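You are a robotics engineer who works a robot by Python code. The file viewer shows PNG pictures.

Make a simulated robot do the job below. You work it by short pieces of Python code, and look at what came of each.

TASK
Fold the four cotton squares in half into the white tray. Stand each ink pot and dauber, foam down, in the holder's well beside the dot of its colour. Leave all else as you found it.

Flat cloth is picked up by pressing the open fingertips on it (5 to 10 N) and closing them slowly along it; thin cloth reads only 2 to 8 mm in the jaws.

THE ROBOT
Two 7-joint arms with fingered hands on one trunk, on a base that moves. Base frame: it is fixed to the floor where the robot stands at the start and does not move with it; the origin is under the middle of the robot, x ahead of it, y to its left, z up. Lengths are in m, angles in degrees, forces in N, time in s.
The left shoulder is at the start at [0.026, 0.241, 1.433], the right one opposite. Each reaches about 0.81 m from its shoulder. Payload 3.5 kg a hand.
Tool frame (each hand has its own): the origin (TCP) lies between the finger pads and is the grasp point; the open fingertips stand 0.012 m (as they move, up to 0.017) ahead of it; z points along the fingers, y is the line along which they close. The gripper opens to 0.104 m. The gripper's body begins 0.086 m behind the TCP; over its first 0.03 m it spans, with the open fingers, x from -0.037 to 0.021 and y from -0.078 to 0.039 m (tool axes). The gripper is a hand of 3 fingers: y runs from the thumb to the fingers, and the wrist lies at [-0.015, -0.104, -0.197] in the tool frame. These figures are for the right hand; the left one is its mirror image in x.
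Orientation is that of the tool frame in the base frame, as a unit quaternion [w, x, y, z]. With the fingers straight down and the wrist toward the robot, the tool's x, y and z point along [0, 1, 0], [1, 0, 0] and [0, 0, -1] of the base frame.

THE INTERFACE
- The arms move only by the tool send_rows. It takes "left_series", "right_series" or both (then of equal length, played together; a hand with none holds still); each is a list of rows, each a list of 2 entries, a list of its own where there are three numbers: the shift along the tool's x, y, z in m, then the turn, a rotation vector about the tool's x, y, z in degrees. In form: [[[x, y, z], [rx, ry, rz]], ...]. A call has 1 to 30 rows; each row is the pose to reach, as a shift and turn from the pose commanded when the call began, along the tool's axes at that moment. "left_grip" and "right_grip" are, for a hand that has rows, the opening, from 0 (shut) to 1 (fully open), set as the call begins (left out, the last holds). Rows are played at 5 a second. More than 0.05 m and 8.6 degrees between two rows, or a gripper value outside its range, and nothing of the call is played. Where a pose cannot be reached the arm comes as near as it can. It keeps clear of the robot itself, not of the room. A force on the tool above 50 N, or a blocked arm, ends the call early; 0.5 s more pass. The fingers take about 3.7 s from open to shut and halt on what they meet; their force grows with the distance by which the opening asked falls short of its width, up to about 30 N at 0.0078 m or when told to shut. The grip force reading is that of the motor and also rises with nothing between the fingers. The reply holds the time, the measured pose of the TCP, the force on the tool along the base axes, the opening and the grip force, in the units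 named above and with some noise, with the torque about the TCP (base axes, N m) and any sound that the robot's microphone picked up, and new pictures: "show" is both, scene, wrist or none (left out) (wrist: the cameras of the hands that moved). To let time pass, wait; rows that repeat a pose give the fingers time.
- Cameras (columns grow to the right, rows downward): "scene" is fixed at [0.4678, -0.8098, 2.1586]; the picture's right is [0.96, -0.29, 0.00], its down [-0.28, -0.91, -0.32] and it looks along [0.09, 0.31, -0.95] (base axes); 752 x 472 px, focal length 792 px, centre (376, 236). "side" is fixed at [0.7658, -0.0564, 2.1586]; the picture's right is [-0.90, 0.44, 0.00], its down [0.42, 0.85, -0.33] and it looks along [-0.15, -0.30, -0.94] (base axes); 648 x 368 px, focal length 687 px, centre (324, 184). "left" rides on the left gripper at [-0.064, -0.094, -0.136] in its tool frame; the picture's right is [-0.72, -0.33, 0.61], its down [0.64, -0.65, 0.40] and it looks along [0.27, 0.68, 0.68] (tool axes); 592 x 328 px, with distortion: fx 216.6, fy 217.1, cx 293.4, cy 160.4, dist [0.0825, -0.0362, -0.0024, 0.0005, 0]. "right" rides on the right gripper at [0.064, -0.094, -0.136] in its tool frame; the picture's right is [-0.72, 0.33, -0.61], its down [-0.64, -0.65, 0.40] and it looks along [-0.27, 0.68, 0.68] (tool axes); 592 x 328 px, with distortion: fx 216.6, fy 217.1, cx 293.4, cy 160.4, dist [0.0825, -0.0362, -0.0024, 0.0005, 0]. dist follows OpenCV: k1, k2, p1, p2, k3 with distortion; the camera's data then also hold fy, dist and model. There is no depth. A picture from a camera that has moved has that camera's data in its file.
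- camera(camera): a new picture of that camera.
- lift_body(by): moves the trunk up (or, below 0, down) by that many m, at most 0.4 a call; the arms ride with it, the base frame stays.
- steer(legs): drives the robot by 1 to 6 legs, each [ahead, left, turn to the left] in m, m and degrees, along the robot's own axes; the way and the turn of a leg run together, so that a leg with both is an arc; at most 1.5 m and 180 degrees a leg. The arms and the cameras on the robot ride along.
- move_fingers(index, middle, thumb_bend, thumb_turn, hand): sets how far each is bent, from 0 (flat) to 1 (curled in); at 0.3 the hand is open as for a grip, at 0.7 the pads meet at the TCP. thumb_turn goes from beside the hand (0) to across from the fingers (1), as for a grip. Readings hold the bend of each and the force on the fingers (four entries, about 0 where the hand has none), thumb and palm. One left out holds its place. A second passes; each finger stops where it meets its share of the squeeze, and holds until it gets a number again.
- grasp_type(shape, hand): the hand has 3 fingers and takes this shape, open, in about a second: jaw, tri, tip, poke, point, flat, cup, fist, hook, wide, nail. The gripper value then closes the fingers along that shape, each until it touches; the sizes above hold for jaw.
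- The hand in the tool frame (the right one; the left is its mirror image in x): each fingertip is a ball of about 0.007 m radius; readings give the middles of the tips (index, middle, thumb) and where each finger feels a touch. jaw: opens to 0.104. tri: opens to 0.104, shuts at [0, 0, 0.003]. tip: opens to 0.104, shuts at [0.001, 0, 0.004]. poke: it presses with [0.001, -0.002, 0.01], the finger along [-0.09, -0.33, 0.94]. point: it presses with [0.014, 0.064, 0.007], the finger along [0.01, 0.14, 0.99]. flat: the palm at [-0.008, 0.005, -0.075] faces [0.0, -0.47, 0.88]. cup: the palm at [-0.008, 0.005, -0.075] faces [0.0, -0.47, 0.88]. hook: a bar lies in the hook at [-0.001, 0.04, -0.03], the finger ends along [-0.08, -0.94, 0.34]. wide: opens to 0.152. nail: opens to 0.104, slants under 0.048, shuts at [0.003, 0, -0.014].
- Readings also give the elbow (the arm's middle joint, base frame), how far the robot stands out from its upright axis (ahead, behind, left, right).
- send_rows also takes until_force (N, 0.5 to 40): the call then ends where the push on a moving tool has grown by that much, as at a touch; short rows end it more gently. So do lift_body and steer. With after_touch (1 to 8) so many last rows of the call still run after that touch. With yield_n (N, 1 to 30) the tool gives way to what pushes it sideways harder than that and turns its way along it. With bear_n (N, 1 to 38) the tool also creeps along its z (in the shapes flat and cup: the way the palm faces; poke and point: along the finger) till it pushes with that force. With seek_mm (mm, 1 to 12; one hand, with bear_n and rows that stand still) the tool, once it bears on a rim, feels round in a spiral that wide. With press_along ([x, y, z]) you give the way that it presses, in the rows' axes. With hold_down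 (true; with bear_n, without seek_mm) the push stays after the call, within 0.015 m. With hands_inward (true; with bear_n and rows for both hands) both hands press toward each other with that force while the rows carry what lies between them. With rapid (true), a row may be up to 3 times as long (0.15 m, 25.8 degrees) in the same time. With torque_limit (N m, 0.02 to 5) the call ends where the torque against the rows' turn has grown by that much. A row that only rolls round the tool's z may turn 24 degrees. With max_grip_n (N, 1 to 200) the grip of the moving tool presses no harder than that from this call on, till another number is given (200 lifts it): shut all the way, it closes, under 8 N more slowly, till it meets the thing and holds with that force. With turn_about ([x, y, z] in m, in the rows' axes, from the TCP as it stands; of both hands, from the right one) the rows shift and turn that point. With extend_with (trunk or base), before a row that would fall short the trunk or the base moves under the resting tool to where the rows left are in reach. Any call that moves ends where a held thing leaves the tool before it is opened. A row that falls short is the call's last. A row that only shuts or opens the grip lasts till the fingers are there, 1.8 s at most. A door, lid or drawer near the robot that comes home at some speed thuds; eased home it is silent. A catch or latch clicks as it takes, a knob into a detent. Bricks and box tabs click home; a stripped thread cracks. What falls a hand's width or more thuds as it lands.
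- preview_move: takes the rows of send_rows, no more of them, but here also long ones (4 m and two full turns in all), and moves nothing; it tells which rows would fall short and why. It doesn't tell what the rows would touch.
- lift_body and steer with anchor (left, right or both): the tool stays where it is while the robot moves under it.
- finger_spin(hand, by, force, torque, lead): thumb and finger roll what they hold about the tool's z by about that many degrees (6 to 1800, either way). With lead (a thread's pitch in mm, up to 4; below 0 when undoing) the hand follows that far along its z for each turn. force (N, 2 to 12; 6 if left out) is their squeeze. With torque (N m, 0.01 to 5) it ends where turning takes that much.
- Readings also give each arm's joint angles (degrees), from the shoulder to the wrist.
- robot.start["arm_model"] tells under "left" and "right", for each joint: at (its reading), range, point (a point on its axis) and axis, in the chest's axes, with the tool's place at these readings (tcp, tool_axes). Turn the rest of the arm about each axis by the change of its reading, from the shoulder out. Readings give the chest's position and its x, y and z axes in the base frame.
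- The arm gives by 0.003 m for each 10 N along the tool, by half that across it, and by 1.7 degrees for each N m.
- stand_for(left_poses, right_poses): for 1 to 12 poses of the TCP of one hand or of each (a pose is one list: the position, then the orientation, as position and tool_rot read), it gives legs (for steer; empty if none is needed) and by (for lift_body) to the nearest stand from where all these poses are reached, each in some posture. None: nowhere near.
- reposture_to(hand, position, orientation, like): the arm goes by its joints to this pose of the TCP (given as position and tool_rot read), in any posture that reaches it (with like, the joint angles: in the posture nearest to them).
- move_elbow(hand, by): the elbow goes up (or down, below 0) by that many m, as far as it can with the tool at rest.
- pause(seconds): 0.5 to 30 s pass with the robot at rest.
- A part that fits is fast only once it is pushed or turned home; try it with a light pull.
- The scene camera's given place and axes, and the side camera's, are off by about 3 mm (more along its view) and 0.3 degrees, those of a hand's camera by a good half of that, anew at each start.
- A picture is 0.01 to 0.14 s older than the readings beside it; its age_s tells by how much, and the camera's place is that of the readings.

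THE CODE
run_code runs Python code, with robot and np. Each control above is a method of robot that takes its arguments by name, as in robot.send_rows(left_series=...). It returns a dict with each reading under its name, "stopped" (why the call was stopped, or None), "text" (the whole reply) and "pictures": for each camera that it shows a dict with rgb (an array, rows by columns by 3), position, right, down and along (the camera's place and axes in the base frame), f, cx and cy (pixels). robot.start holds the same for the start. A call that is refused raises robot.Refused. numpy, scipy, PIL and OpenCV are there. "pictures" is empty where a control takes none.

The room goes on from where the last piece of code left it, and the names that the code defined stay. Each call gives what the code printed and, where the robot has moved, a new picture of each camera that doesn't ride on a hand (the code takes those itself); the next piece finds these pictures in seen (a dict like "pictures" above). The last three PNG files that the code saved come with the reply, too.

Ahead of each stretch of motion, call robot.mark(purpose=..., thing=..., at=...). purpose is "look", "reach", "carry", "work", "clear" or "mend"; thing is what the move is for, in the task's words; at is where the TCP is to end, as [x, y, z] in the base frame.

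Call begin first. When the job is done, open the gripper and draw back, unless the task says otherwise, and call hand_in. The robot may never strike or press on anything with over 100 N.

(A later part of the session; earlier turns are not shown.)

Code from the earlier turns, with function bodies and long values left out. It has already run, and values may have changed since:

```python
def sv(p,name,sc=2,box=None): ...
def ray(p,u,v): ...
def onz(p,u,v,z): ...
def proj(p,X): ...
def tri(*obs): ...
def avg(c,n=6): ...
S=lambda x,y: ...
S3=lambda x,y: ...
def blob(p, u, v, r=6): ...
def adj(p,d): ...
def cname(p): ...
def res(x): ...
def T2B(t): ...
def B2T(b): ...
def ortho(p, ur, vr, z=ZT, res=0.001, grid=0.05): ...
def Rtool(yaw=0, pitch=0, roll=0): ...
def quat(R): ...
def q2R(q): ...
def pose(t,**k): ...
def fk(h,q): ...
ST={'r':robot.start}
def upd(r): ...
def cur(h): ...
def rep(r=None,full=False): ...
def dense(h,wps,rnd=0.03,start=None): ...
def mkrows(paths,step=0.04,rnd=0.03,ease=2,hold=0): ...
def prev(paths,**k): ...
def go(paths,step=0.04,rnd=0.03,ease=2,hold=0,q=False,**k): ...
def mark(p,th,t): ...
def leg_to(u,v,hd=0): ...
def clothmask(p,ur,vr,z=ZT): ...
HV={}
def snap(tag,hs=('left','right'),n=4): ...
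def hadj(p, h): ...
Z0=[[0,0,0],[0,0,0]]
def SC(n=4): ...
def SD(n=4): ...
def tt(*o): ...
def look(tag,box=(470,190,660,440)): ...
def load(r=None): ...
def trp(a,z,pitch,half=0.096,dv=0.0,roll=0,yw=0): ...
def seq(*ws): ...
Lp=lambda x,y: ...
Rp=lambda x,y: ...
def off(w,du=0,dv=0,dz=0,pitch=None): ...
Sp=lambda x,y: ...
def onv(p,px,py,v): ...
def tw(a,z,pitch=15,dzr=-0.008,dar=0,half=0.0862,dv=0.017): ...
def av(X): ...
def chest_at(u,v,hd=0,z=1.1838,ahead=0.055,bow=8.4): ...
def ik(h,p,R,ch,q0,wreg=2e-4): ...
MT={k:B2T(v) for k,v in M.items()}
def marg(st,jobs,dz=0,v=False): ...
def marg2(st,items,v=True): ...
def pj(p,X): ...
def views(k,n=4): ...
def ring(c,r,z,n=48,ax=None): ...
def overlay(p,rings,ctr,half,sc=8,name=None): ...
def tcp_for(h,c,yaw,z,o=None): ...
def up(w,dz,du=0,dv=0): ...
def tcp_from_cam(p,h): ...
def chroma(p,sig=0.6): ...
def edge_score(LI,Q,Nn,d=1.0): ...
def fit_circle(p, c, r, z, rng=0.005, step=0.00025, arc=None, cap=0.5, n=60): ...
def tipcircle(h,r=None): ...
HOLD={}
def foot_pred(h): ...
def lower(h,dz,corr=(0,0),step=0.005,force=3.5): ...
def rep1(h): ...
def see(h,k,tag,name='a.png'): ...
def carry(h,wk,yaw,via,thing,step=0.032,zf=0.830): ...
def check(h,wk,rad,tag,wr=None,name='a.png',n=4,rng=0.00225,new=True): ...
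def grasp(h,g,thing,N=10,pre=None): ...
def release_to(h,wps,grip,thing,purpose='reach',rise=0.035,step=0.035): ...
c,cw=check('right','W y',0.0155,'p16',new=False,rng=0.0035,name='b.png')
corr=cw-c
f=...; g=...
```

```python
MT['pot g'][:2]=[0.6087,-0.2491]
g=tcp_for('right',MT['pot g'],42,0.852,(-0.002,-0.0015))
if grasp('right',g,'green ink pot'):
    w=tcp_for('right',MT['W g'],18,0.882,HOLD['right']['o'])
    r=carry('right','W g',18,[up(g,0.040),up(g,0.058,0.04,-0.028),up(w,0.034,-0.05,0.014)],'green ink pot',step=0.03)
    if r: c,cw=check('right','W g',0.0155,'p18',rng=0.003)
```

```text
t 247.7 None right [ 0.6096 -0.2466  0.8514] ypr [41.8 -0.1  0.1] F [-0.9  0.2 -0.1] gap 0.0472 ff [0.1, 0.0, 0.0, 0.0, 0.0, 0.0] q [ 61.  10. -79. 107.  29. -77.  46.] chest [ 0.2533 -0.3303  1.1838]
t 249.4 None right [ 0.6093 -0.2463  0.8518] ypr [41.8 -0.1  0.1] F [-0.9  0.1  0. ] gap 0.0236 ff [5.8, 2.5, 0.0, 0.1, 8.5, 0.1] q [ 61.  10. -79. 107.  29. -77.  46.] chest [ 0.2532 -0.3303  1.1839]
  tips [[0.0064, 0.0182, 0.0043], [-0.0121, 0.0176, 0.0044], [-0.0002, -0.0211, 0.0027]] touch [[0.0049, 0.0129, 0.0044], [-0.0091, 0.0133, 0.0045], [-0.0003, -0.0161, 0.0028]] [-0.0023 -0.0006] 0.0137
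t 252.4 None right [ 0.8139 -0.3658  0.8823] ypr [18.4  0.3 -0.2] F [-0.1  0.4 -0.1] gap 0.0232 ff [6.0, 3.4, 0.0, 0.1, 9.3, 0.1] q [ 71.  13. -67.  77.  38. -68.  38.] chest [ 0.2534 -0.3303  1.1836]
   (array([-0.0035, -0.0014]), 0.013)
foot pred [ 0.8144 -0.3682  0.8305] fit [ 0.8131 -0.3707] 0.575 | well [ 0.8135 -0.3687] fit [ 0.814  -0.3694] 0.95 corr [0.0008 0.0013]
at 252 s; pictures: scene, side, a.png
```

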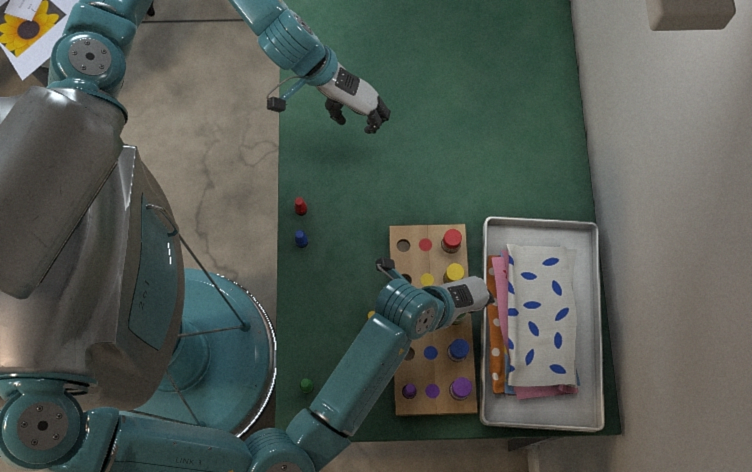

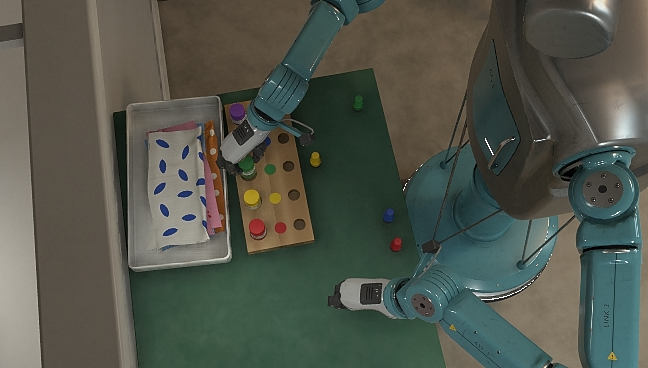

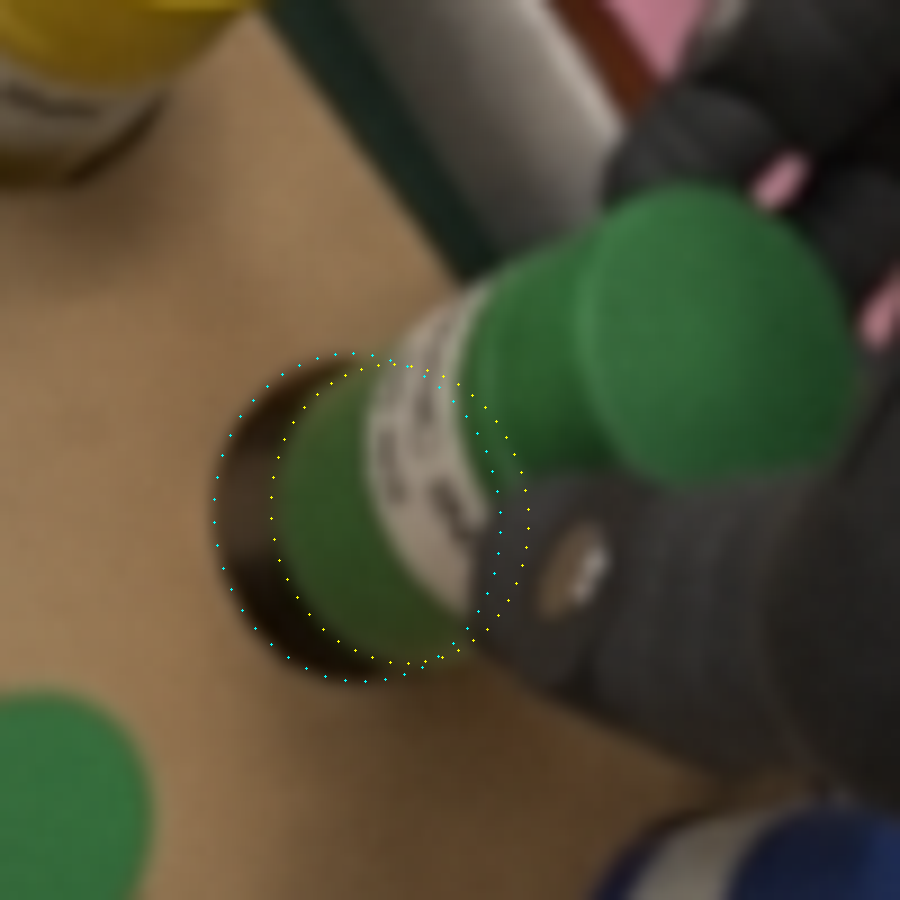

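```python
r=lower('right',0.029,corr=cw-c);f=foot_pred('right');print('foot',f)
def see(h,k,tag,name='a.png'):
    snap(tag,(h,),3);p=hadj(HV[tag,h],h);pot=k.startswith('pot');rt,zt,rb=(0.015,0.856,0.0155) if pot else (0.0075,0.848,0.0105)
    c1,s1=fit_circle(p,MT[k],rt,zt,rng=0.004,cap=1.0);c2,s2=fit_circle(p,c1,rb,0.8005,rng=0.0015,arc=(-75,75),cap=1.0)
    print(k,MT[k][:2],'top',np.round(c1,4),s1,'foot',np.round(c2,4),s2)
    overlay(p,[(ring(c1,rt,zt),(255,255,255)),(ring(c2,rb,0.8005),(255,255,0))],np.r_[MT[k][:2],0.84],60,7,name);return c1,c2
if f[2]<0.808:
    g=tcp_for('right',MT['d y'],28,0.843,(-0.003,-0.001))
    r=release_to('right',[up(g,0.062,0.01),up(g,0.030)],0.44,'yellow dauber',step=0.03)
    if r: c1,c2=see('right','d y','p19')
```

```text
t 254.3 stopped in row 6 (right hand): the force on the tool changed by as much as was asked; the commanded pose now lies on the row's line, as far along as the tool got right [ 0.815  -0.3638  0.8585] ypr [18.4  0.3 -0.2] F [0.1 0.1 0.5] gap 0.0228 ff [6.3, 3.7, 0.0, 0.0, 9.6, 0.1] q [ 69.  12. -68.  74.  36. -65.  38.] chest [ 0.2533 -0.3303  1.1835]
   ["stopped in row 6 (right hand): the force on the tool changed by as much as was asked; the commanded pose now lies on the row's line, as far along as the tool got"]
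foot [ 0.8155 -0.3662  0.8067]
t 257.8 None right [ 0.6697 -0.3679  0.8728] ypr [27.7 -0.3  0.4] F [-0.1 -0.   0.1] gap 0.044 ff [0.1, 0.1, 0.1, 0.0, 0.0, 0.1] q [ 61.  26. -69. 113.  33. -78.  47.] chest [ 0.2533 -0.3303  1.1838]
d y [ 0.6717 -0.3707] top [ 0.6734 -0.3727] 0.725 foot [ 0.6727 -0.3732] 0.712
at 258 s; pictures: scene, side, a.png
```

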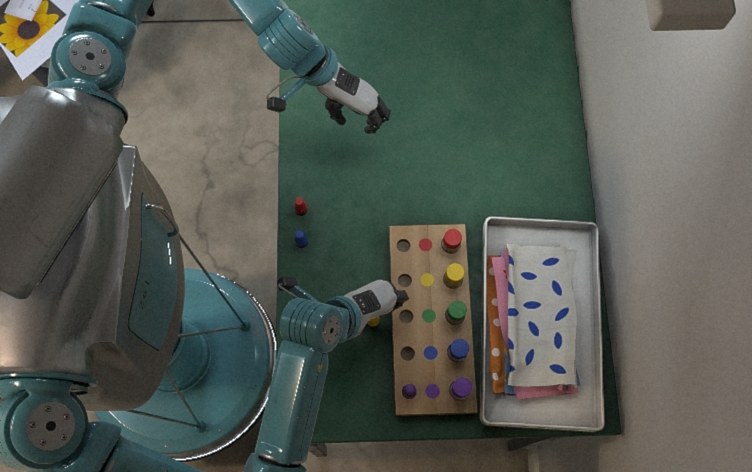

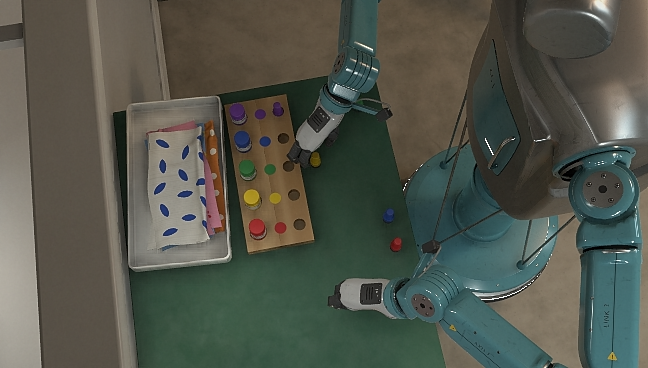

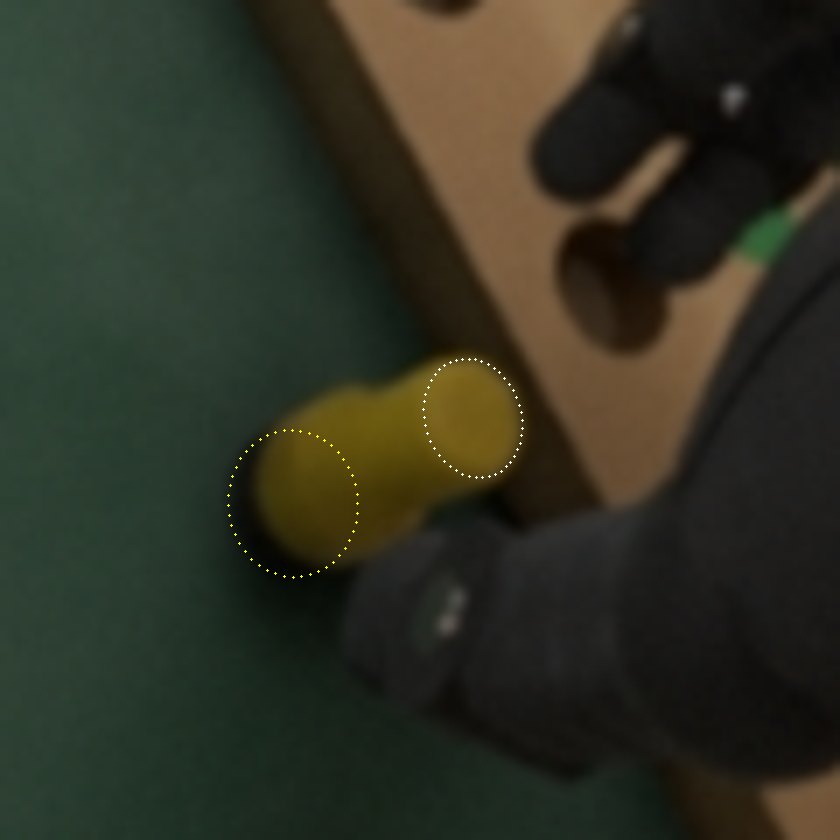

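```python
MT['d y'][:2]=[0.6724,-0.3718]
g=tcp_for('right',MT['d y'],28,0.843,(-0.003,-0.001))
if grasp('right',g,'yellow dauber',N=9,pre=0.3):
    w=tcp_for('right',MT['w y'],28,0.872,HOLD['right']['o'])
    P={'right':[up(g,0.048),up(w,0.016),w]}
    mark('carry','yellow dauber',up(w,-0.023)[0]);r=go(P,step=0.022,rnd=0.018,q=True);rep1('right');print(tipcircle('right'))
    c,cw=check('right','w y',0.0105,'p20',wr=0.012,rng=0.003)
```

```text
t 259.4 None right [ 0.673  -0.3686  0.8433] ypr [28.2  0.1  0.1] F [-0.9  0.1  0.1] gap 0.0312 ff [0.2, 0.0, 0.1, 0.0, 0.0, 0.0] q [ 58.  26. -71. 110.  30. -74.  46.] chest [ 0.2534 -0.3303  1.1838]
t 261.4 None right [ 0.6728 -0.3686  0.8438] ypr [28.2  0.2  0.1] F [-0.6  0.4  1.2] gap 0.0072 ff [3.3, 3.2, 0.0, 0.1, 6.1, 0.1] q [ 58.  26. -71. 110.  30. -74.  46.] chest [ 0.2533 -0.3303  1.1838]
  tips [[0.0057, 0.0123, 0.0045], [-0.0111, 0.0108, 0.004], [0.0015, -0.012, 0.0035]] touch [[0.0035, 0.0079, 0.0049], [-0.0064, 0.0083, 0.0034], [-0.0013, -0.0058, 0.0028]] [-0.0018  0.0011] 0.0065
t 263.5 None right [ 0.7271 -0.3029  0.8717] ypr [28.2 -0.  -0.3] F [-0.6  0.3  0.2] gap 0.0068 ff [3.3, 3.4, 0.0, 0.1, 5.9, 0.0] q [ 66.  12. -70.  92.  34. -74.  42.] chest [ 0.2535 -0.3303  1.1833]
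(array([-0.0018,  0.0011]), 0.0065)
foot pred [ 0.729  -0.3042  0.8279] fit [ 0.7298 -0.3032] 0.535 | well [ 0.7294 -0.3044] fit [ 0.7299 -0.3059] 0.697 corr [ 0.0001 -0.0027]
at 264 s; pictures: scene, side, a.png
```

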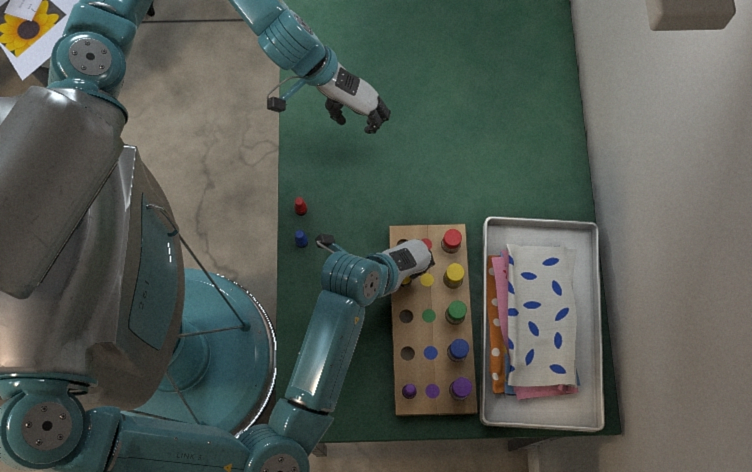

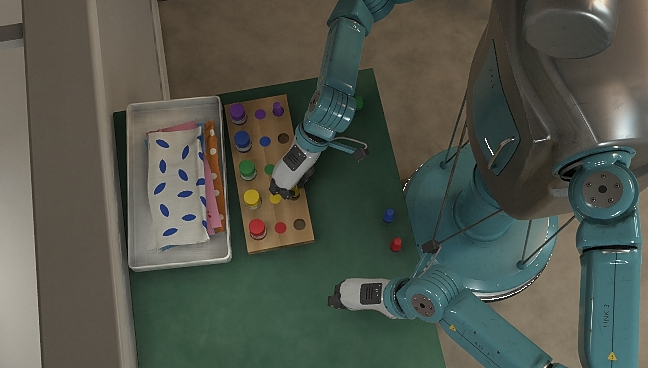

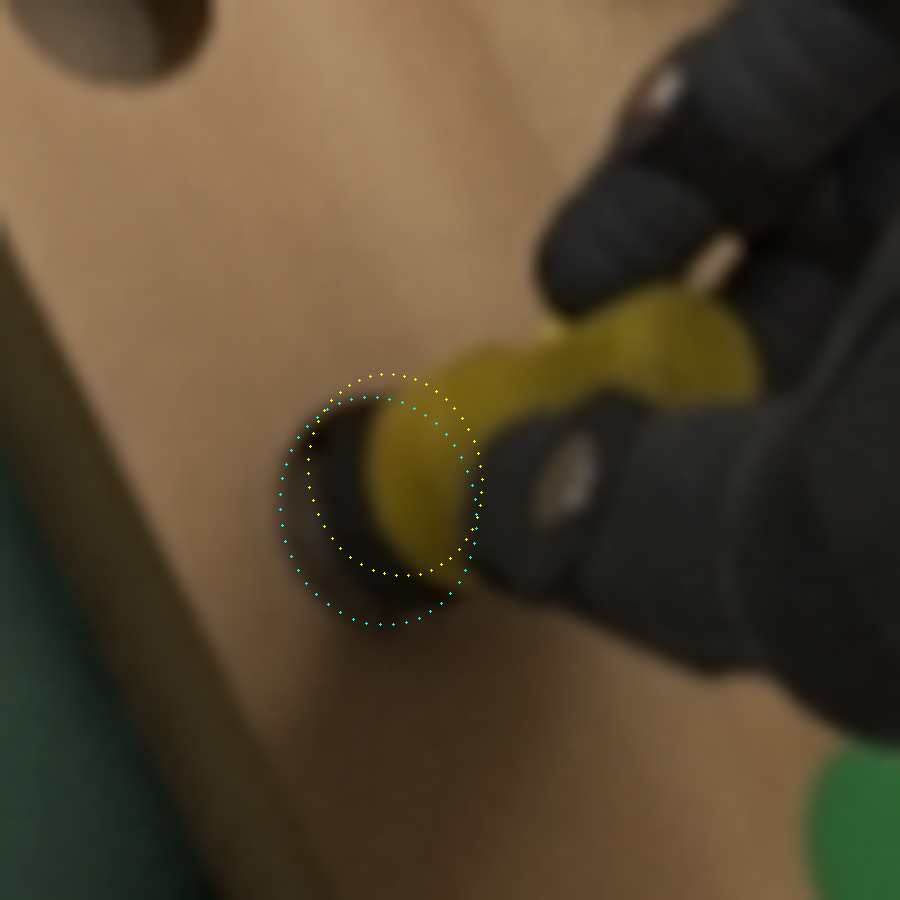

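```python
p=hadj(HV['p19','right'],'right')
for z in(0.808,0.809,0.810,0.811): print('standing y',z,fit_circle(p,[0.6731,-0.3729],0.0105,z,rng=0.003,arc=(-70,70),cap=1.5))
p=hadj(HV['p9','left'],'left')
for z in(0.808,0.809,0.810,0.811): print('standing p',z,fit_circle(p,[0.7325,-0.1647],0.0105,z,rng=0.003,arc=(-70,70),cap=1.5))
p=hadj(HV['p11','left'],'left')
for z in(0.009,0.010): print('held p',z,fit_circle(p,[0.7291,-0.4963],0.0105,0.8304+z,rng=0.003,arc=(-70,60),cap=1.5))
p=hadj(HV['p20','right'],'right');f=foot_pred('right')
for z in(0.009,0.010): print('held y',z,fit_circle(p,f,0.0105,f[2]+z,rng=0.003,arc=(-70,70),cap=1.5))
c,_=fit_circle(p,f,0.0105,f[2]+0.0095,rng=0.003,arc=(-70,70),cap=1.5)
pp=dict(p);pp['rgb']=np.clip(255*(p['rgb']/255.)**0.5,0,255)
overlay(pp,[(ring(c,0.0105,f[2]+0.0095),(255,0,0)),(ring(c,0.0105,f[2]),(255,255,0)),(ring(cw,0.012,0.822),(0,255,255))],np.r_[f[:2],f[2]+0.008],32,14,'a.png');
for k in('w r','w g'): print(k,MT[k][:2],fit_circle(p,MT[k],0.012,0.822,rng=0.003,cap=1.2))
```

```text
standing y 0.808 (array([ 0.6731, -0.3731]), 0.997)
standing y 0.809 (array([ 0.6726, -0.3731]), 0.999)
standing y 0.81 (array([ 0.6721, -0.3731]), 0.999)
standing y 0.811 (array([ 0.6716, -0.3729]), 0.998)
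standing p 0.808 (array([ 0.7335, -0.1645]), 0.704)
standing p 0.809 (array([ 0.733 , -0.1647]), 0.703)
standing p 0.81 (array([ 0.7325, -0.1647]), 0.702)
standing p 0.811 (array([ 0.732 , -0.1647]), 0.699)
held p 0.009 (array([ 0.7296, -0.4963]), 0.645)
held p 0.01 (array([ 0.7291, -0.4963]), 0.649)
held y 0.009 (array([ 0.7293, -0.3064]), 0.898)
held y 0.01 (array([ 0.7288, -0.3062]), 0.898)
w r [ 0.7296 -0.2404] (array([ 0.7301, -0.2416]), 0.986)
w g [ 0.7294 -0.3685] (array([ 0.7301, -0.3702]), 0.982)
at 264 s; pictures: a.png
```

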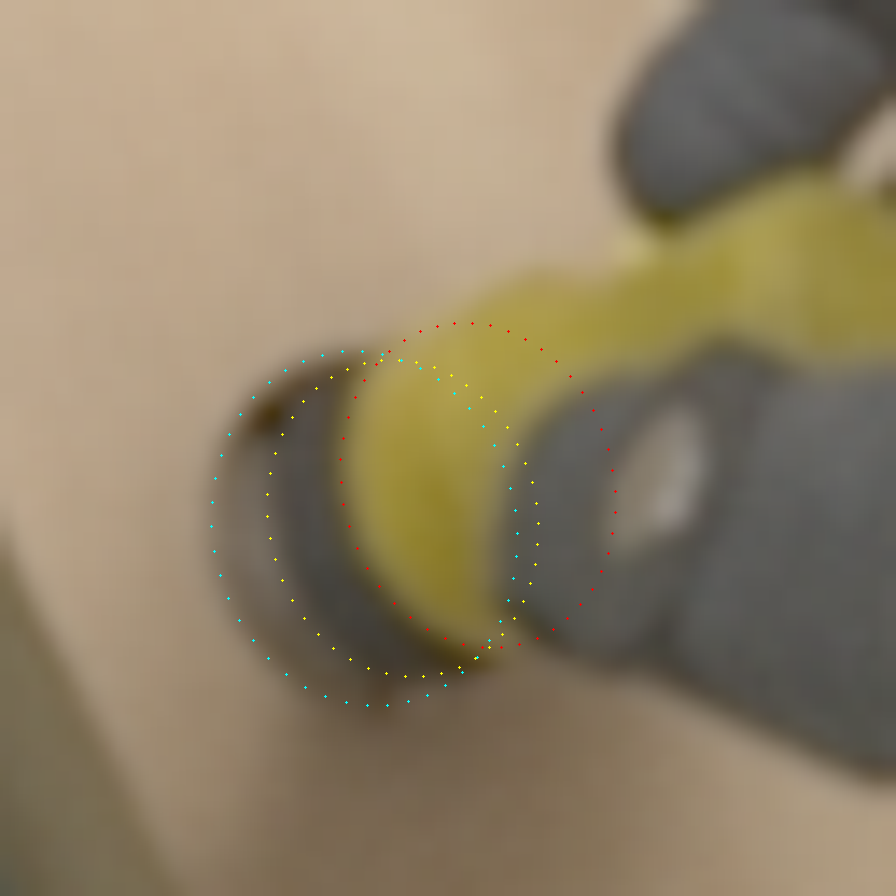

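```python
r=lower('right',0.027,corr=(0.0004,0.0004),force=3);f=foot_pred('right');print('foot',f)
if f[2]<0.808:
    g=tcp_for('right',MT['d g'],15,0.843,(-0.003,-0.0005))
    r=release_to('right',[up(g,0.056,0.077,-0.002)],0.31,'green dauber',step=0.032,rise=0.038)
    if r:
        mark('reach','green dauber',g[0])
        r=upd(robot.steer(legs=[[-0.077,0,0]]));rep()
        c1,c2=see('right','d g','p21')
```

```text
t 265.4 stopped in row 6 (right hand): the force on the tool changed by as much as was asked; the commanded pose now lies on the row's line, as far along as the tool got right [ 0.728  -0.3028  0.8492] ypr [28.2 -0.1 -0.4] F [-0.3 -0.4  0.1] gap 0.0084 ff [3.4, 4.1, 0.0, 0.1, 7.0, 0.0] q [ 64.  11. -71.  90.  32. -71.  42.] chest [ 0.2533 -0.3303  1.1833]
   ["stopped in row 6 (right hand): the force on the tool changed by as much as was asked; the commanded pose now lies on the row's line, as far along as the tool got"]
foot [ 0.7299 -0.3041  0.8054]
t 269.4 None right [ 0.6335 -0.4789  0.8989] ypr [15.   0.4  0.1] F [-0.5  0.1 -0.5] gap 0.0308 ff [0.1, 0.0, 0.1, 0.1, 0.1, 0.1] q [ 55.  45. -61. 132.  34. -85.  56.] chest [ 0.2537 -0.3302  1.1831]
t 270.7 stopped None base [ 0.1254 -0.3197] -2.2 chest [ 0.1775 -0.3276  1.1831]
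  left [ 0.5749 -0.0468  0.9255] ypr [-15.   -0.1  -0.1] F [ 0.3  0.6 -0.1] gap 0.0348 gf 0.1 elb [0.29 0.2  1.15] q [74.6, 80.0, -77.3, 131.7, 53.3, -57.1, 47.8]
  right [ 0.5573 -0.4766  0.8994] ypr [15.   0.4  0.1] F [ 0.1  0.2 -0.2] gap 0.0308 gf 0.0 elb [ 0.36 -0.77  1.03] q [54.9, 45.4, -60.8, 132.4, 33.7, -84.8, 55.6]
d g [ 0.5573 -0.4806] top [ 0.5585 -0.4826] 0.249 foot [ 0.558  -0.4834] 0.613
at 271 s; pictures: scene, side, a.png
```

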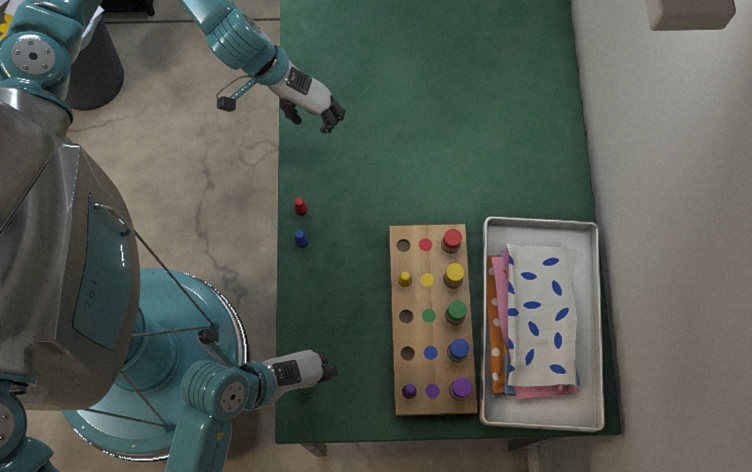

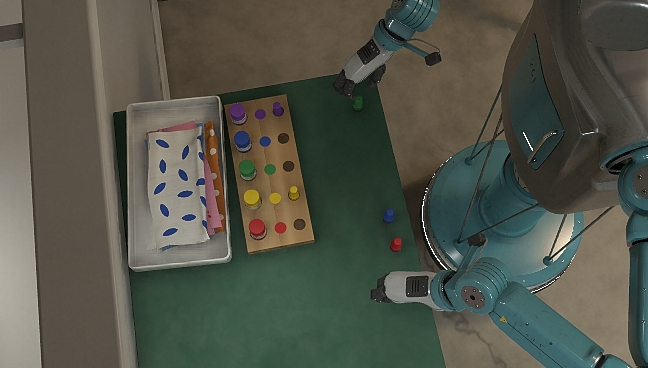

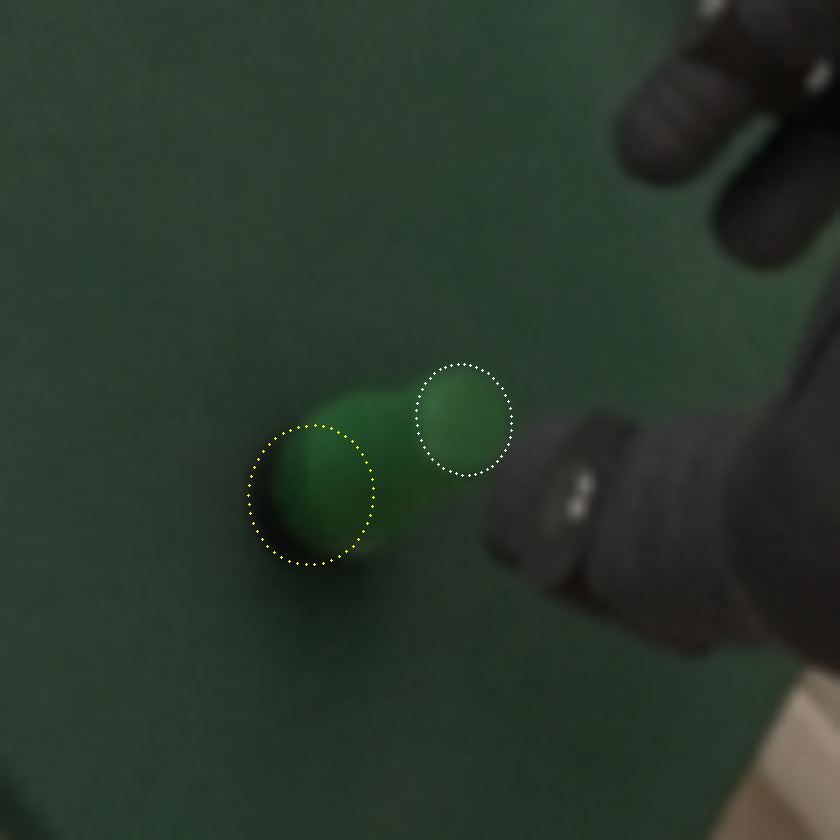

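```python
MT['d g'][:2]=[0.5577,-0.4816]
def grasp(h,g,thing,N=10,pre=None,via=[]):
    mark('reach',thing,g[0])
    r=go({h:via+[g]},step=0.008,ease=1,rnd=0.005,until_force=4,q=True,**({h+'_grip':pre} if pre else {}));rep1(h)
    if r['stopped']: return False
    r=upd(robot.send_rows(**{h+'_series':[Z0],h+'_grip':0.0},max_grip_n=N));rep1(h)
    o,rad=tipcircle(h);print('  tips',r[h+'_fingertips'],'touch',r[h+'_touch'],o,rad)
    HOLD[h]=dict(o=np.array(o),L=B2T(r[h+'_position'])[2]-0.800)
    ff=r[h+'_finger forces'];return min(ff[0],ff[1])>0.8 and ff[4]>2.5
def checkd(h,wk,tag,name='a.png'):
    snap(tag,(h,),5);p=hadj(HV[tag,h],h);f=foot_pred(h);zc=0.010 if h=='left' else 0.0087
    c,s=fit_circle(p,f,0.0105,f[2]+zc,rng=0.003,arc=(-70,65),cap=1.5)
    cw,sw=fit_circle(p,MT[wk],0.012,0.822,rng=0.002,arc=(-70,70),cap=1.0)
    print('foot pred',f,'collar fit',np.round(c,4),s,'| well',MT[wk][:2],'fit',np.round(cw,4),sw,'corr',np.round(cw-c,4))
    pp=dict(p);pp['rgb']=np.clip(255*(p['rgb']/255.)**0.55,0,255)
    overlay(pp,[(ring(c,0.0105,f[2]+zc),(255,0,0)),(ring(c,0.0105,f[2]),(255,255,0)),(ring(cw,0.012,0.822),(0,255,255))],np.r_[f[:2],f[2]+0.012],38,12,name);return c,cw
g=tcp_for('right',MT['d g'],15,0.843,(-0.0025,0))
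if grasp('right',g,'green dauber',N=9,via=[up(g,0.035)]):
    r=carry('right','w g',20,[up(g,0.030),up(g,0.055,0.04,0.026)],'green dauber',step=0.03,zf=0.829)
    if r: c,cw=checkd('right','w g','p22')
```

```text
t 273.4 None right [ 0.5568 -0.4789  0.8427] ypr [15.1 -0.2  0.3] F [-0.2  0.3 -0.3] gap 0.0308 ff [0.0, 0.0, 0.0, 0.0, 0.0, 0.0] q [ 48.  46. -64. 127.  26. -77.  55.] chest [ 0.1777 -0.3276  1.1831]
t 275.1 None right [ 0.5571 -0.4791  0.843 ] ypr [15.1 -0.1  0.2] F [-0.1  0.5 -0.1] gap 0.006 ff [3.6, 4.4, 0.1, 0.0, 7.2, 0.1] q [ 48.  46. -64. 127.  26. -77.  55.] chest [ 0.1777 -0.3276  1.1831]
  tips [[0.0059, 0.0115, 0.0032], [-0.0113, 0.0103, 0.0047], [0.0014, -0.0117, 0.0026]] touch [[0.0032, 0.0065, 0.0046], [-0.0072, 0.0074, 0.0049], [-0.0001, -0.0067, 0.0031]] [-0.002  0.001] 0.0061
t 277.8 None right [ 0.7275 -0.3666  0.8712] ypr [19.9 -0.2 -0.3] F [-0.   0.5  0.5] gap 0.0056 ff [3.4, 4.3, 0.0, 0.0, 7.0, 0.0] q [ 68.  14. -64.  79.  36. -69.  36.] chest [ 0.1776 -0.3276  1.1833]
   (array([-0.0026,  0.0013]), 0.0062)
foot pred [ 0.7291 -0.3684  0.8282] collar fit [ 0.7291 -0.3707] 0.398 | well [ 0.7294 -0.3685] fit [ 0.7296 -0.3692] 0.873 corr [0.0006 0.0014]
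at 278 s; pictures: scene, side, a.png
```

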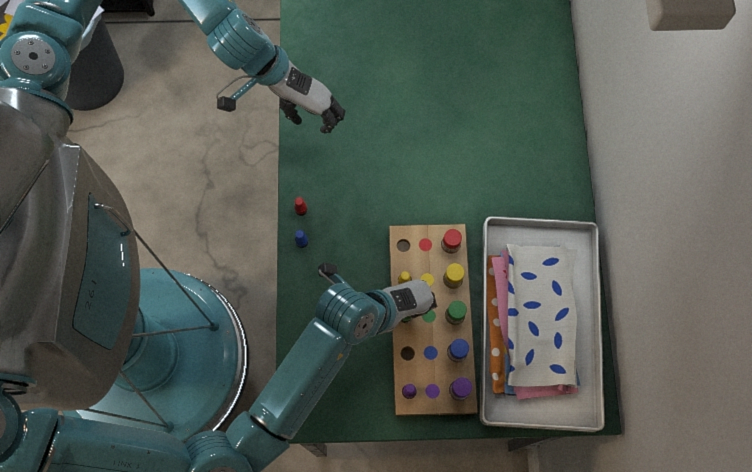

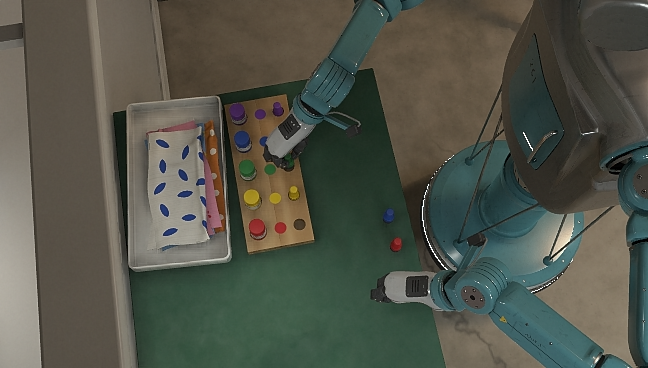

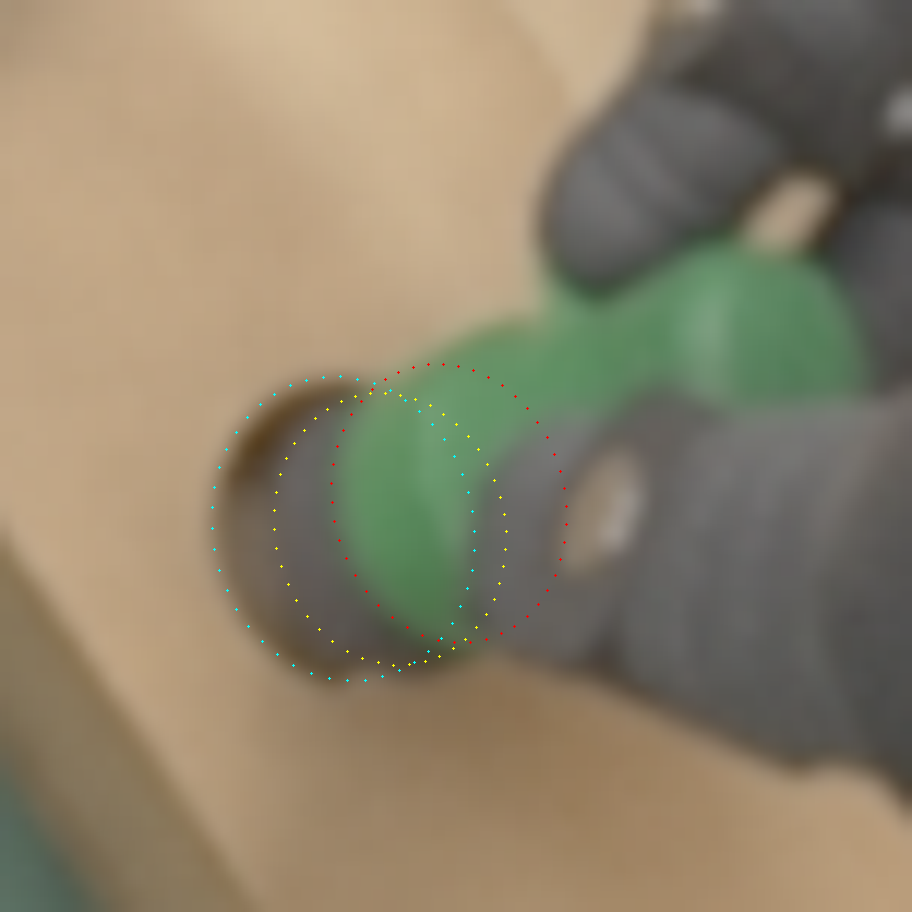

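```python
r=lower('right',0.027,corr=(0.0005,0.0012),force=3);f=foot_pred('right');print('foot',f)
if f[2]<0.808:
    r=release_to('right',[((0.57,-0.63,0.945),Rtool(5))],0.33,'green dauber','clear',step=0.04,rise=0.042)
    if r:
        g=tcp_for('left',MT['d r'],-14,0.843,(0.0035,0))
        mark('reach','red dauber',g[0])
        r=go({'left':[up(g,0.052,0.003,0.008),up(g,0.030)]},step=0.03,rnd=0.018,q=True);rep1('left')
        c1,c2=see('left','d r','p23')
```

```text
t 279.8 stopped in row 6 (right hand): the force on the tool changed by as much as was asked; the commanded pose now lies on the row's line, as far along as the tool got right [ 0.7282 -0.3656  0.8493] ypr [19.9 -0.1 -0.2] F [-0.6  0.2  1.3] gap 0.0048 ff [4.1, 5.8, 0.0, 0.0, 8.8, 0.0] q [ 66.  13. -66.  77.  35. -66.  36.] chest [ 0.1776 -0.3277  1.1827]
   ["stopped in row 6 (right hand): the force on the tool changed by as much as was asked; the commanded pose now lies on the row's line, as far along as the tool got"]
foot [ 0.7299 -0.3673  0.8063]
t 283.8 None right [ 0.57   -0.6303  0.9445] ypr [ 5.   0.3 -0.2] F [ 0.2  0.3 -0.3] gap 0.0348 ff [0.0, 0.0, 0.0, 0.1, 0.0, 0.1] q [ 49.  71. -43. 131.  51. -73.  48.] chest [ 0.1777 -0.3276  1.1827]
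t 285.7 None left [ 0.5464 -0.1656  0.873 ] ypr [-14.1  -0.1  -0.1] F [0.3 0.5 0.4] gap 0.0348 ff [0.0, 0.0, 0.1, 0.0, 0.0, 0.0] q [ 68.  57. -83. 136.  30. -75.  71.] chest [ 0.1775 -0.3276  1.1836]
d r [ 0.547 -0.162] top [ 0.5473 -0.1625] 0.634 foot [ 0.5468 -0.162 ] 0.592
at 286 s; pictures: scene, side, a.png
```

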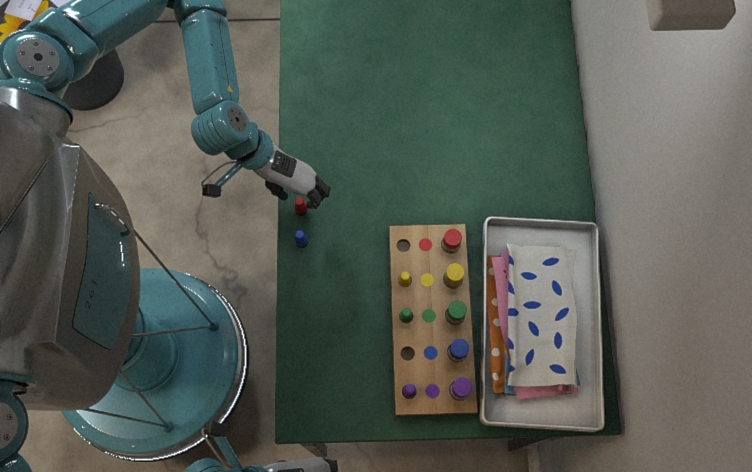

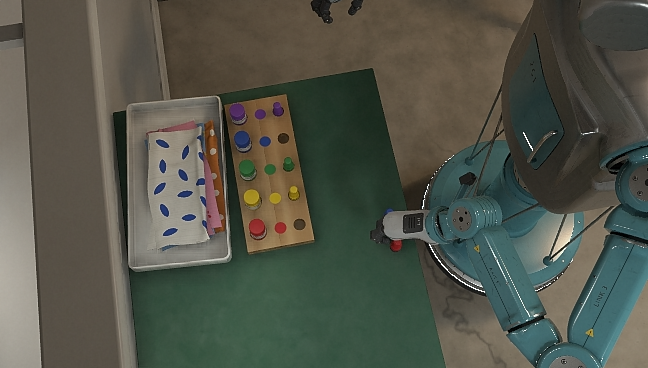

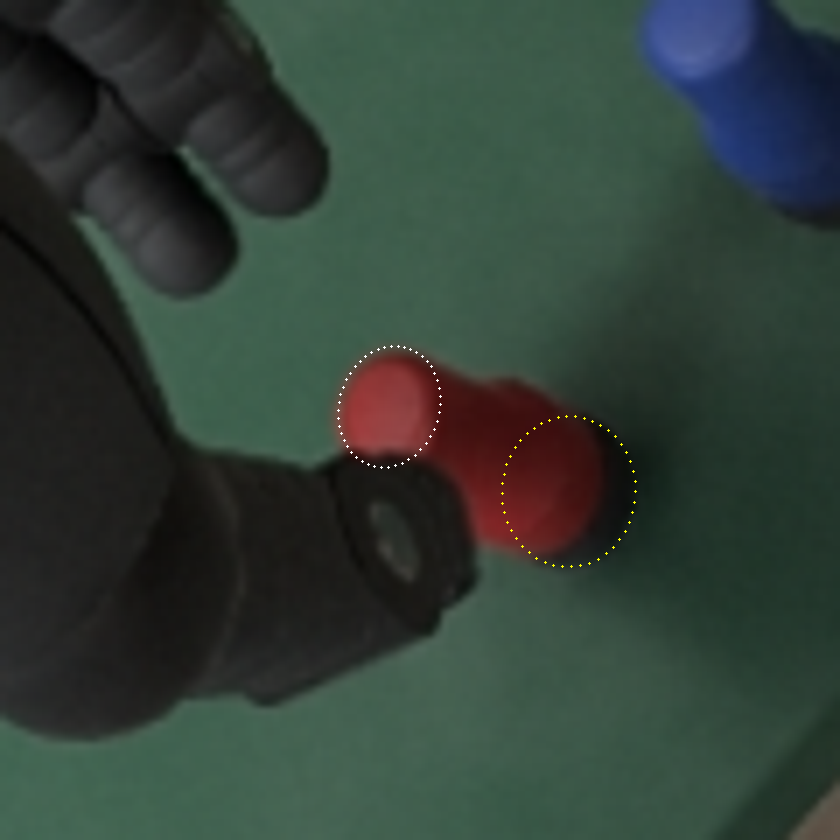

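```python
if grasp('left',g,'red dauber',N=9,pre=0.29):
    r=carry('left','w r',-16,[up(g,0.028),up(g,0.050,0.04,-0.016)],'red dauber',step=0.03,zf=0.829)
    if r: c,cw=checkd('left','w r','p24')
```

```text
t 287.3 None left [ 0.5463 -0.1652  0.8435] ypr [-14.1  -0.    0. ] F [0.3 0.5 0.2] gap 0.0324 ff [0.0, 0.1, 0.0, 0.0, 0.0, 0.1] q [ 64.  56. -84. 133.  25. -72.  72.] chest [ 0.1775 -0.3276  1.1836]
t 289.9 None left [ 0.5462 -0.1653  0.8429] ypr [-14.1  -0.1  -0.1] F [ 0.1  0.3 -0.4] gap 0.0072 ff [1.4, 3.8, 0.0, 0.0, 4.2, 0.1] q [ 64.  56. -84. 133.  25. -72.  72.] chest [ 0.1775 -0.3276  1.1836]
  tips [[-0.0043, -0.001, 0.003], [0.0102, 0.01, 0.0039], [-0.0015, -0.0135, 0.0025]] touch [[-0.0008, -0.0024, 0.0024], [0.01, 0.006, 0.0036], [0.0026, -0.0074, 0.002]] [ 0.0097 -0.0044] 0.0074
t 292.5 None left [ 0.7313 -0.2508  0.8719] ypr [-15.6   0.2   0.1] F [ 0.2  0.6 -0.1] gap 0.004 ff [0.0, 6.2, 0.0, 0.0, 8.2, 0.0] q [ 77.  28. -80.  88.  43. -64.  52.] chest [ 0.1777 -0.3275  1.1829]
   (array([ 0.0073, -0.0018]), 0.0057)
foot pred [ 0.7298 -0.2402  0.829 ] collar fit [ 0.7291 -0.2427] 0.518 | well [ 0.7296 -0.2404] fit [ 0.7293 -0.2386] 0.553 corr [0.0002 0.0041]
at 293 s; pictures: scene, side, a.png
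```

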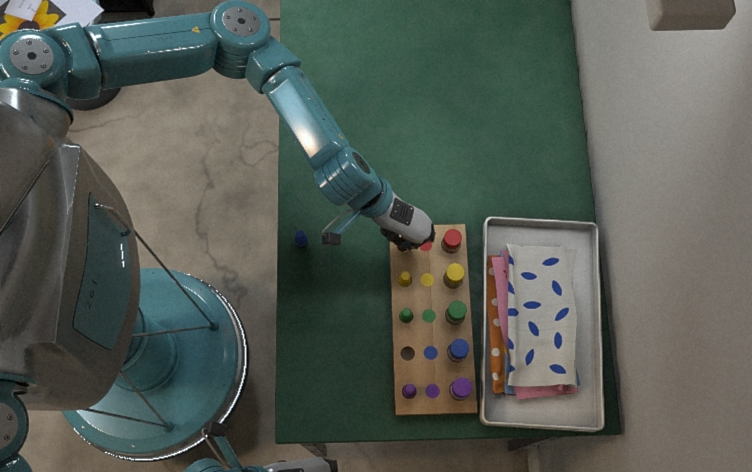

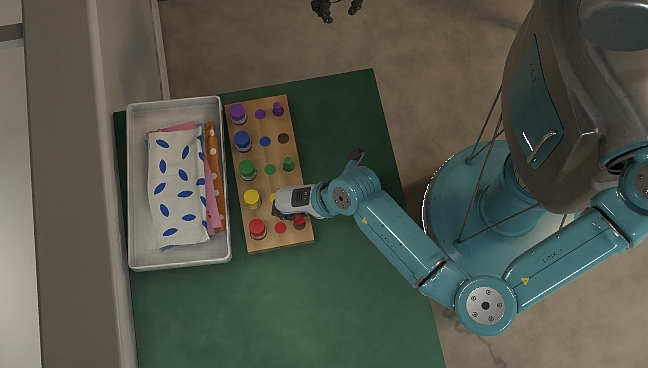

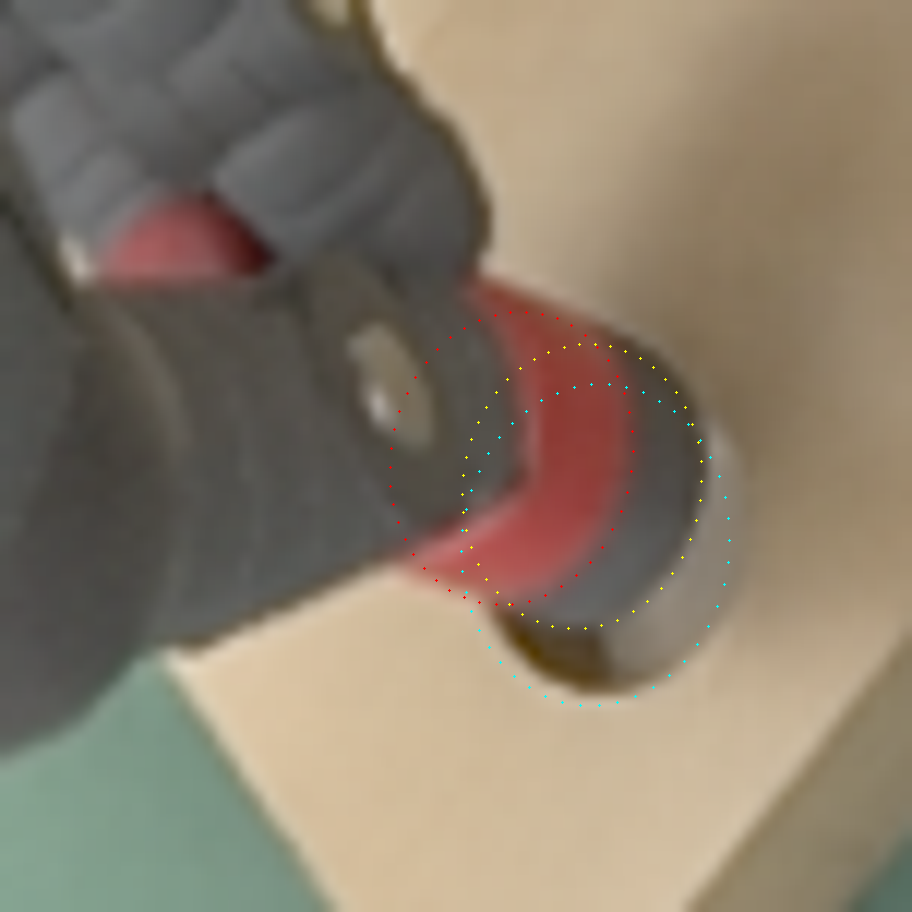

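```python
print(ST['r']['left_fingertips'],ST['r']['left_touch'])
p=hadj(HV['p24','left'],'left');f=foot_pred('left')
t,R=cur('left');tt_=np.array([x for x in ST['r']['left_touch'] if isinstance(x,list)]);mid=B2T(t+R@tt_.mean(0));print('between touches',mid)
print('top fit',fit_circle(p,mid,0.0075,f[2]+0.048,rng=0.004,arc=(100,220),cap=1.0))
print('foam fit',fit_circle(p,[0.7291,-0.2427],0.0105,f[2]+0.0005,rng=0.002,arc=(-70,70),cap=1.0))
for k in('w y','w g'): print(k,MT[k][:2])
sd=SD(8);pp=dict(p);pp['rgb']=np.clip(255*(p['rgb']/255.)**0.55,0,255)
c=[0.7291,-0.2427];rg=[(ring(c,0.0105,f[2]+0.010),(255,0,0)),(ring(c,0.0105,f[2]),(255,255,0)),(ring(c,0.0075,f[2]+0.048),(255,255,255)),(ring([0.7293,-0.2399],0.012,0.822),(0,255,255))]
overlay(pp,rg,np.r_[f[:2],f[2]+0.018],42,11,'a.png')
ss=dict(sd);ss['rgb']=np.clip(255*(sd['rgb']/255.)**0.55,0,255);overlay(ss,rg,np.r_[f[:2],f[2]+0.018],20,22,'b.png');
```

```text
[[-0.0054, -0.0024, 0.0017], [0.0105, 0.0105, 0.0048], [0.0002, -0.0124, 0.0026]] [None, [0.0104, 0.0049, 0.0035], [0.0023, -0.0078, 0.0028]]
between touches [ 0.7316 -0.2443  0.8688]
top fit (array([ 0.7303, -0.2438]), 0.417)
foam fit (array([ 0.7288, -0.2437]), 0.808)
w y [ 0.7294 -0.3044]
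w g [ 0.7294 -0.3685]
at 293 s; pictures: a.png, b.png
```

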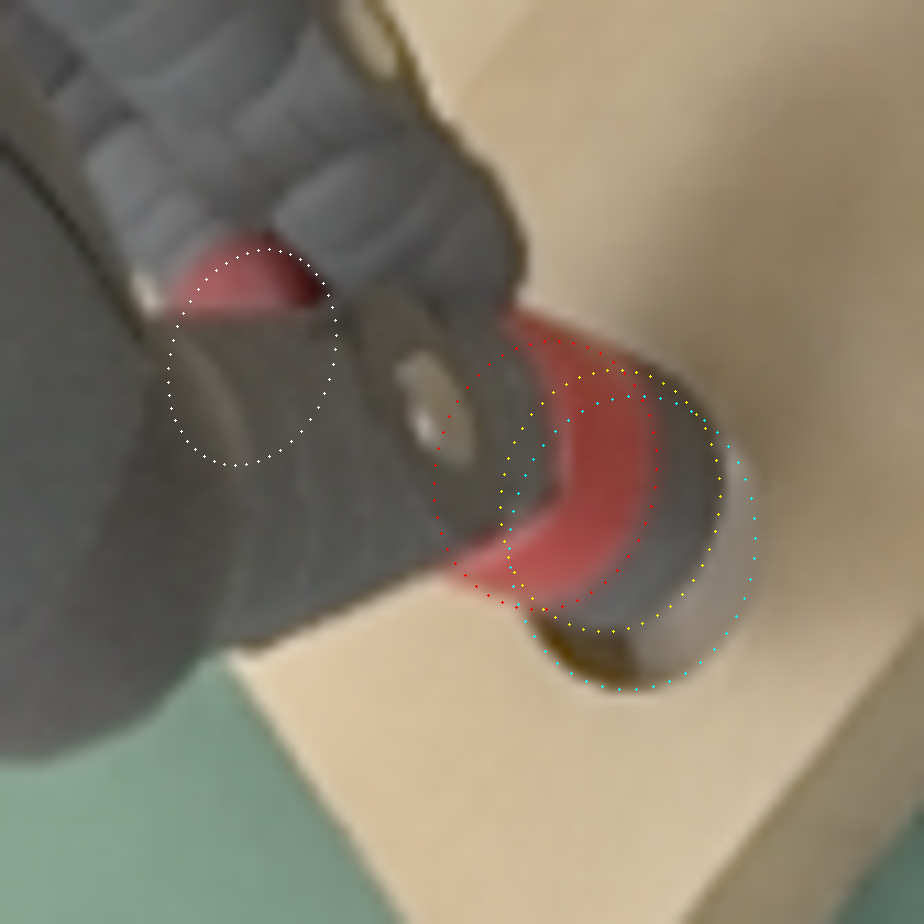

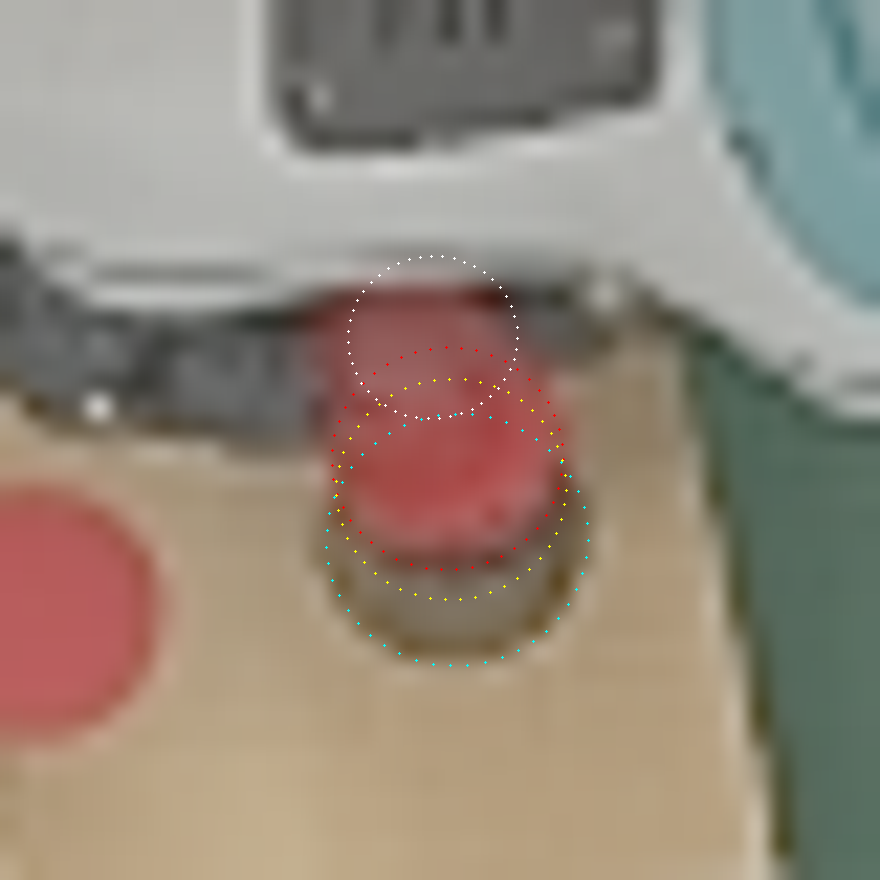

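```python
def lower2(h,dz,corr,force=3,step=0.005):
    t,R=cur(h);c=R.T@T2B([corr[0],corr[1],0]);d=R.T@np.array([0,0,-1.]);n=int(np.ceil((dz-0.0015)/step))
    rows=[[list(map(float,c+d*(0.0015+(dz-0.0015)*i/n))),[0,0,0]] for i in range(n+1)]
    r=upd(robot.send_rows(**{h+'_series':rows},until_force=force));rep1(h);return r
r=lower2('left',0.027,(0.0,0.0039));f=foot_pred('left');print('foot',f,r['left_fingertips'])
snap('p25',('left',),3);p=hadj(HV['p25','left'],'left');p['rgb']=np.clip(255*(p['rgb']/255.)**0.55,0,255);overlay(p,[(ring([0.7293,-0.2399],0.012,0.822),(0,255,255))],np.r_[MT['w r'][:2],0.835],45,9,'a.png');
```

```text
t 294.7 stopped in row 7 (left hand): the force on the tool changed by as much as was asked; the commanded pose now lies on the row's line, as far along as the tool got left [ 0.7307 -0.2473  0.849 ] ypr [-15.6   0.3   0.2] F [0.  0.2 1.3] gap 0.004 ff [0.0, 7.1, 0.0, 0.0, 9.0, 0.1] q [ 75.  28. -80.  86.  41. -61.  52.] chest [ 0.1776 -0.3277  1.1829]
   ["stopped in row 7 (left hand): the force on the tool changed by as much as was asked; the commanded pose now lies on the row's line, as far along as the tool got"]
foot [ 0.7293 -0.2367  0.8061] [[-0.0049, -0.0028, 0.0018], [0.0118, 0.009, 0.004], [0.0002, -0.0124, 0.0026]]
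at 295 s; pictures: scene, side, a.png
```

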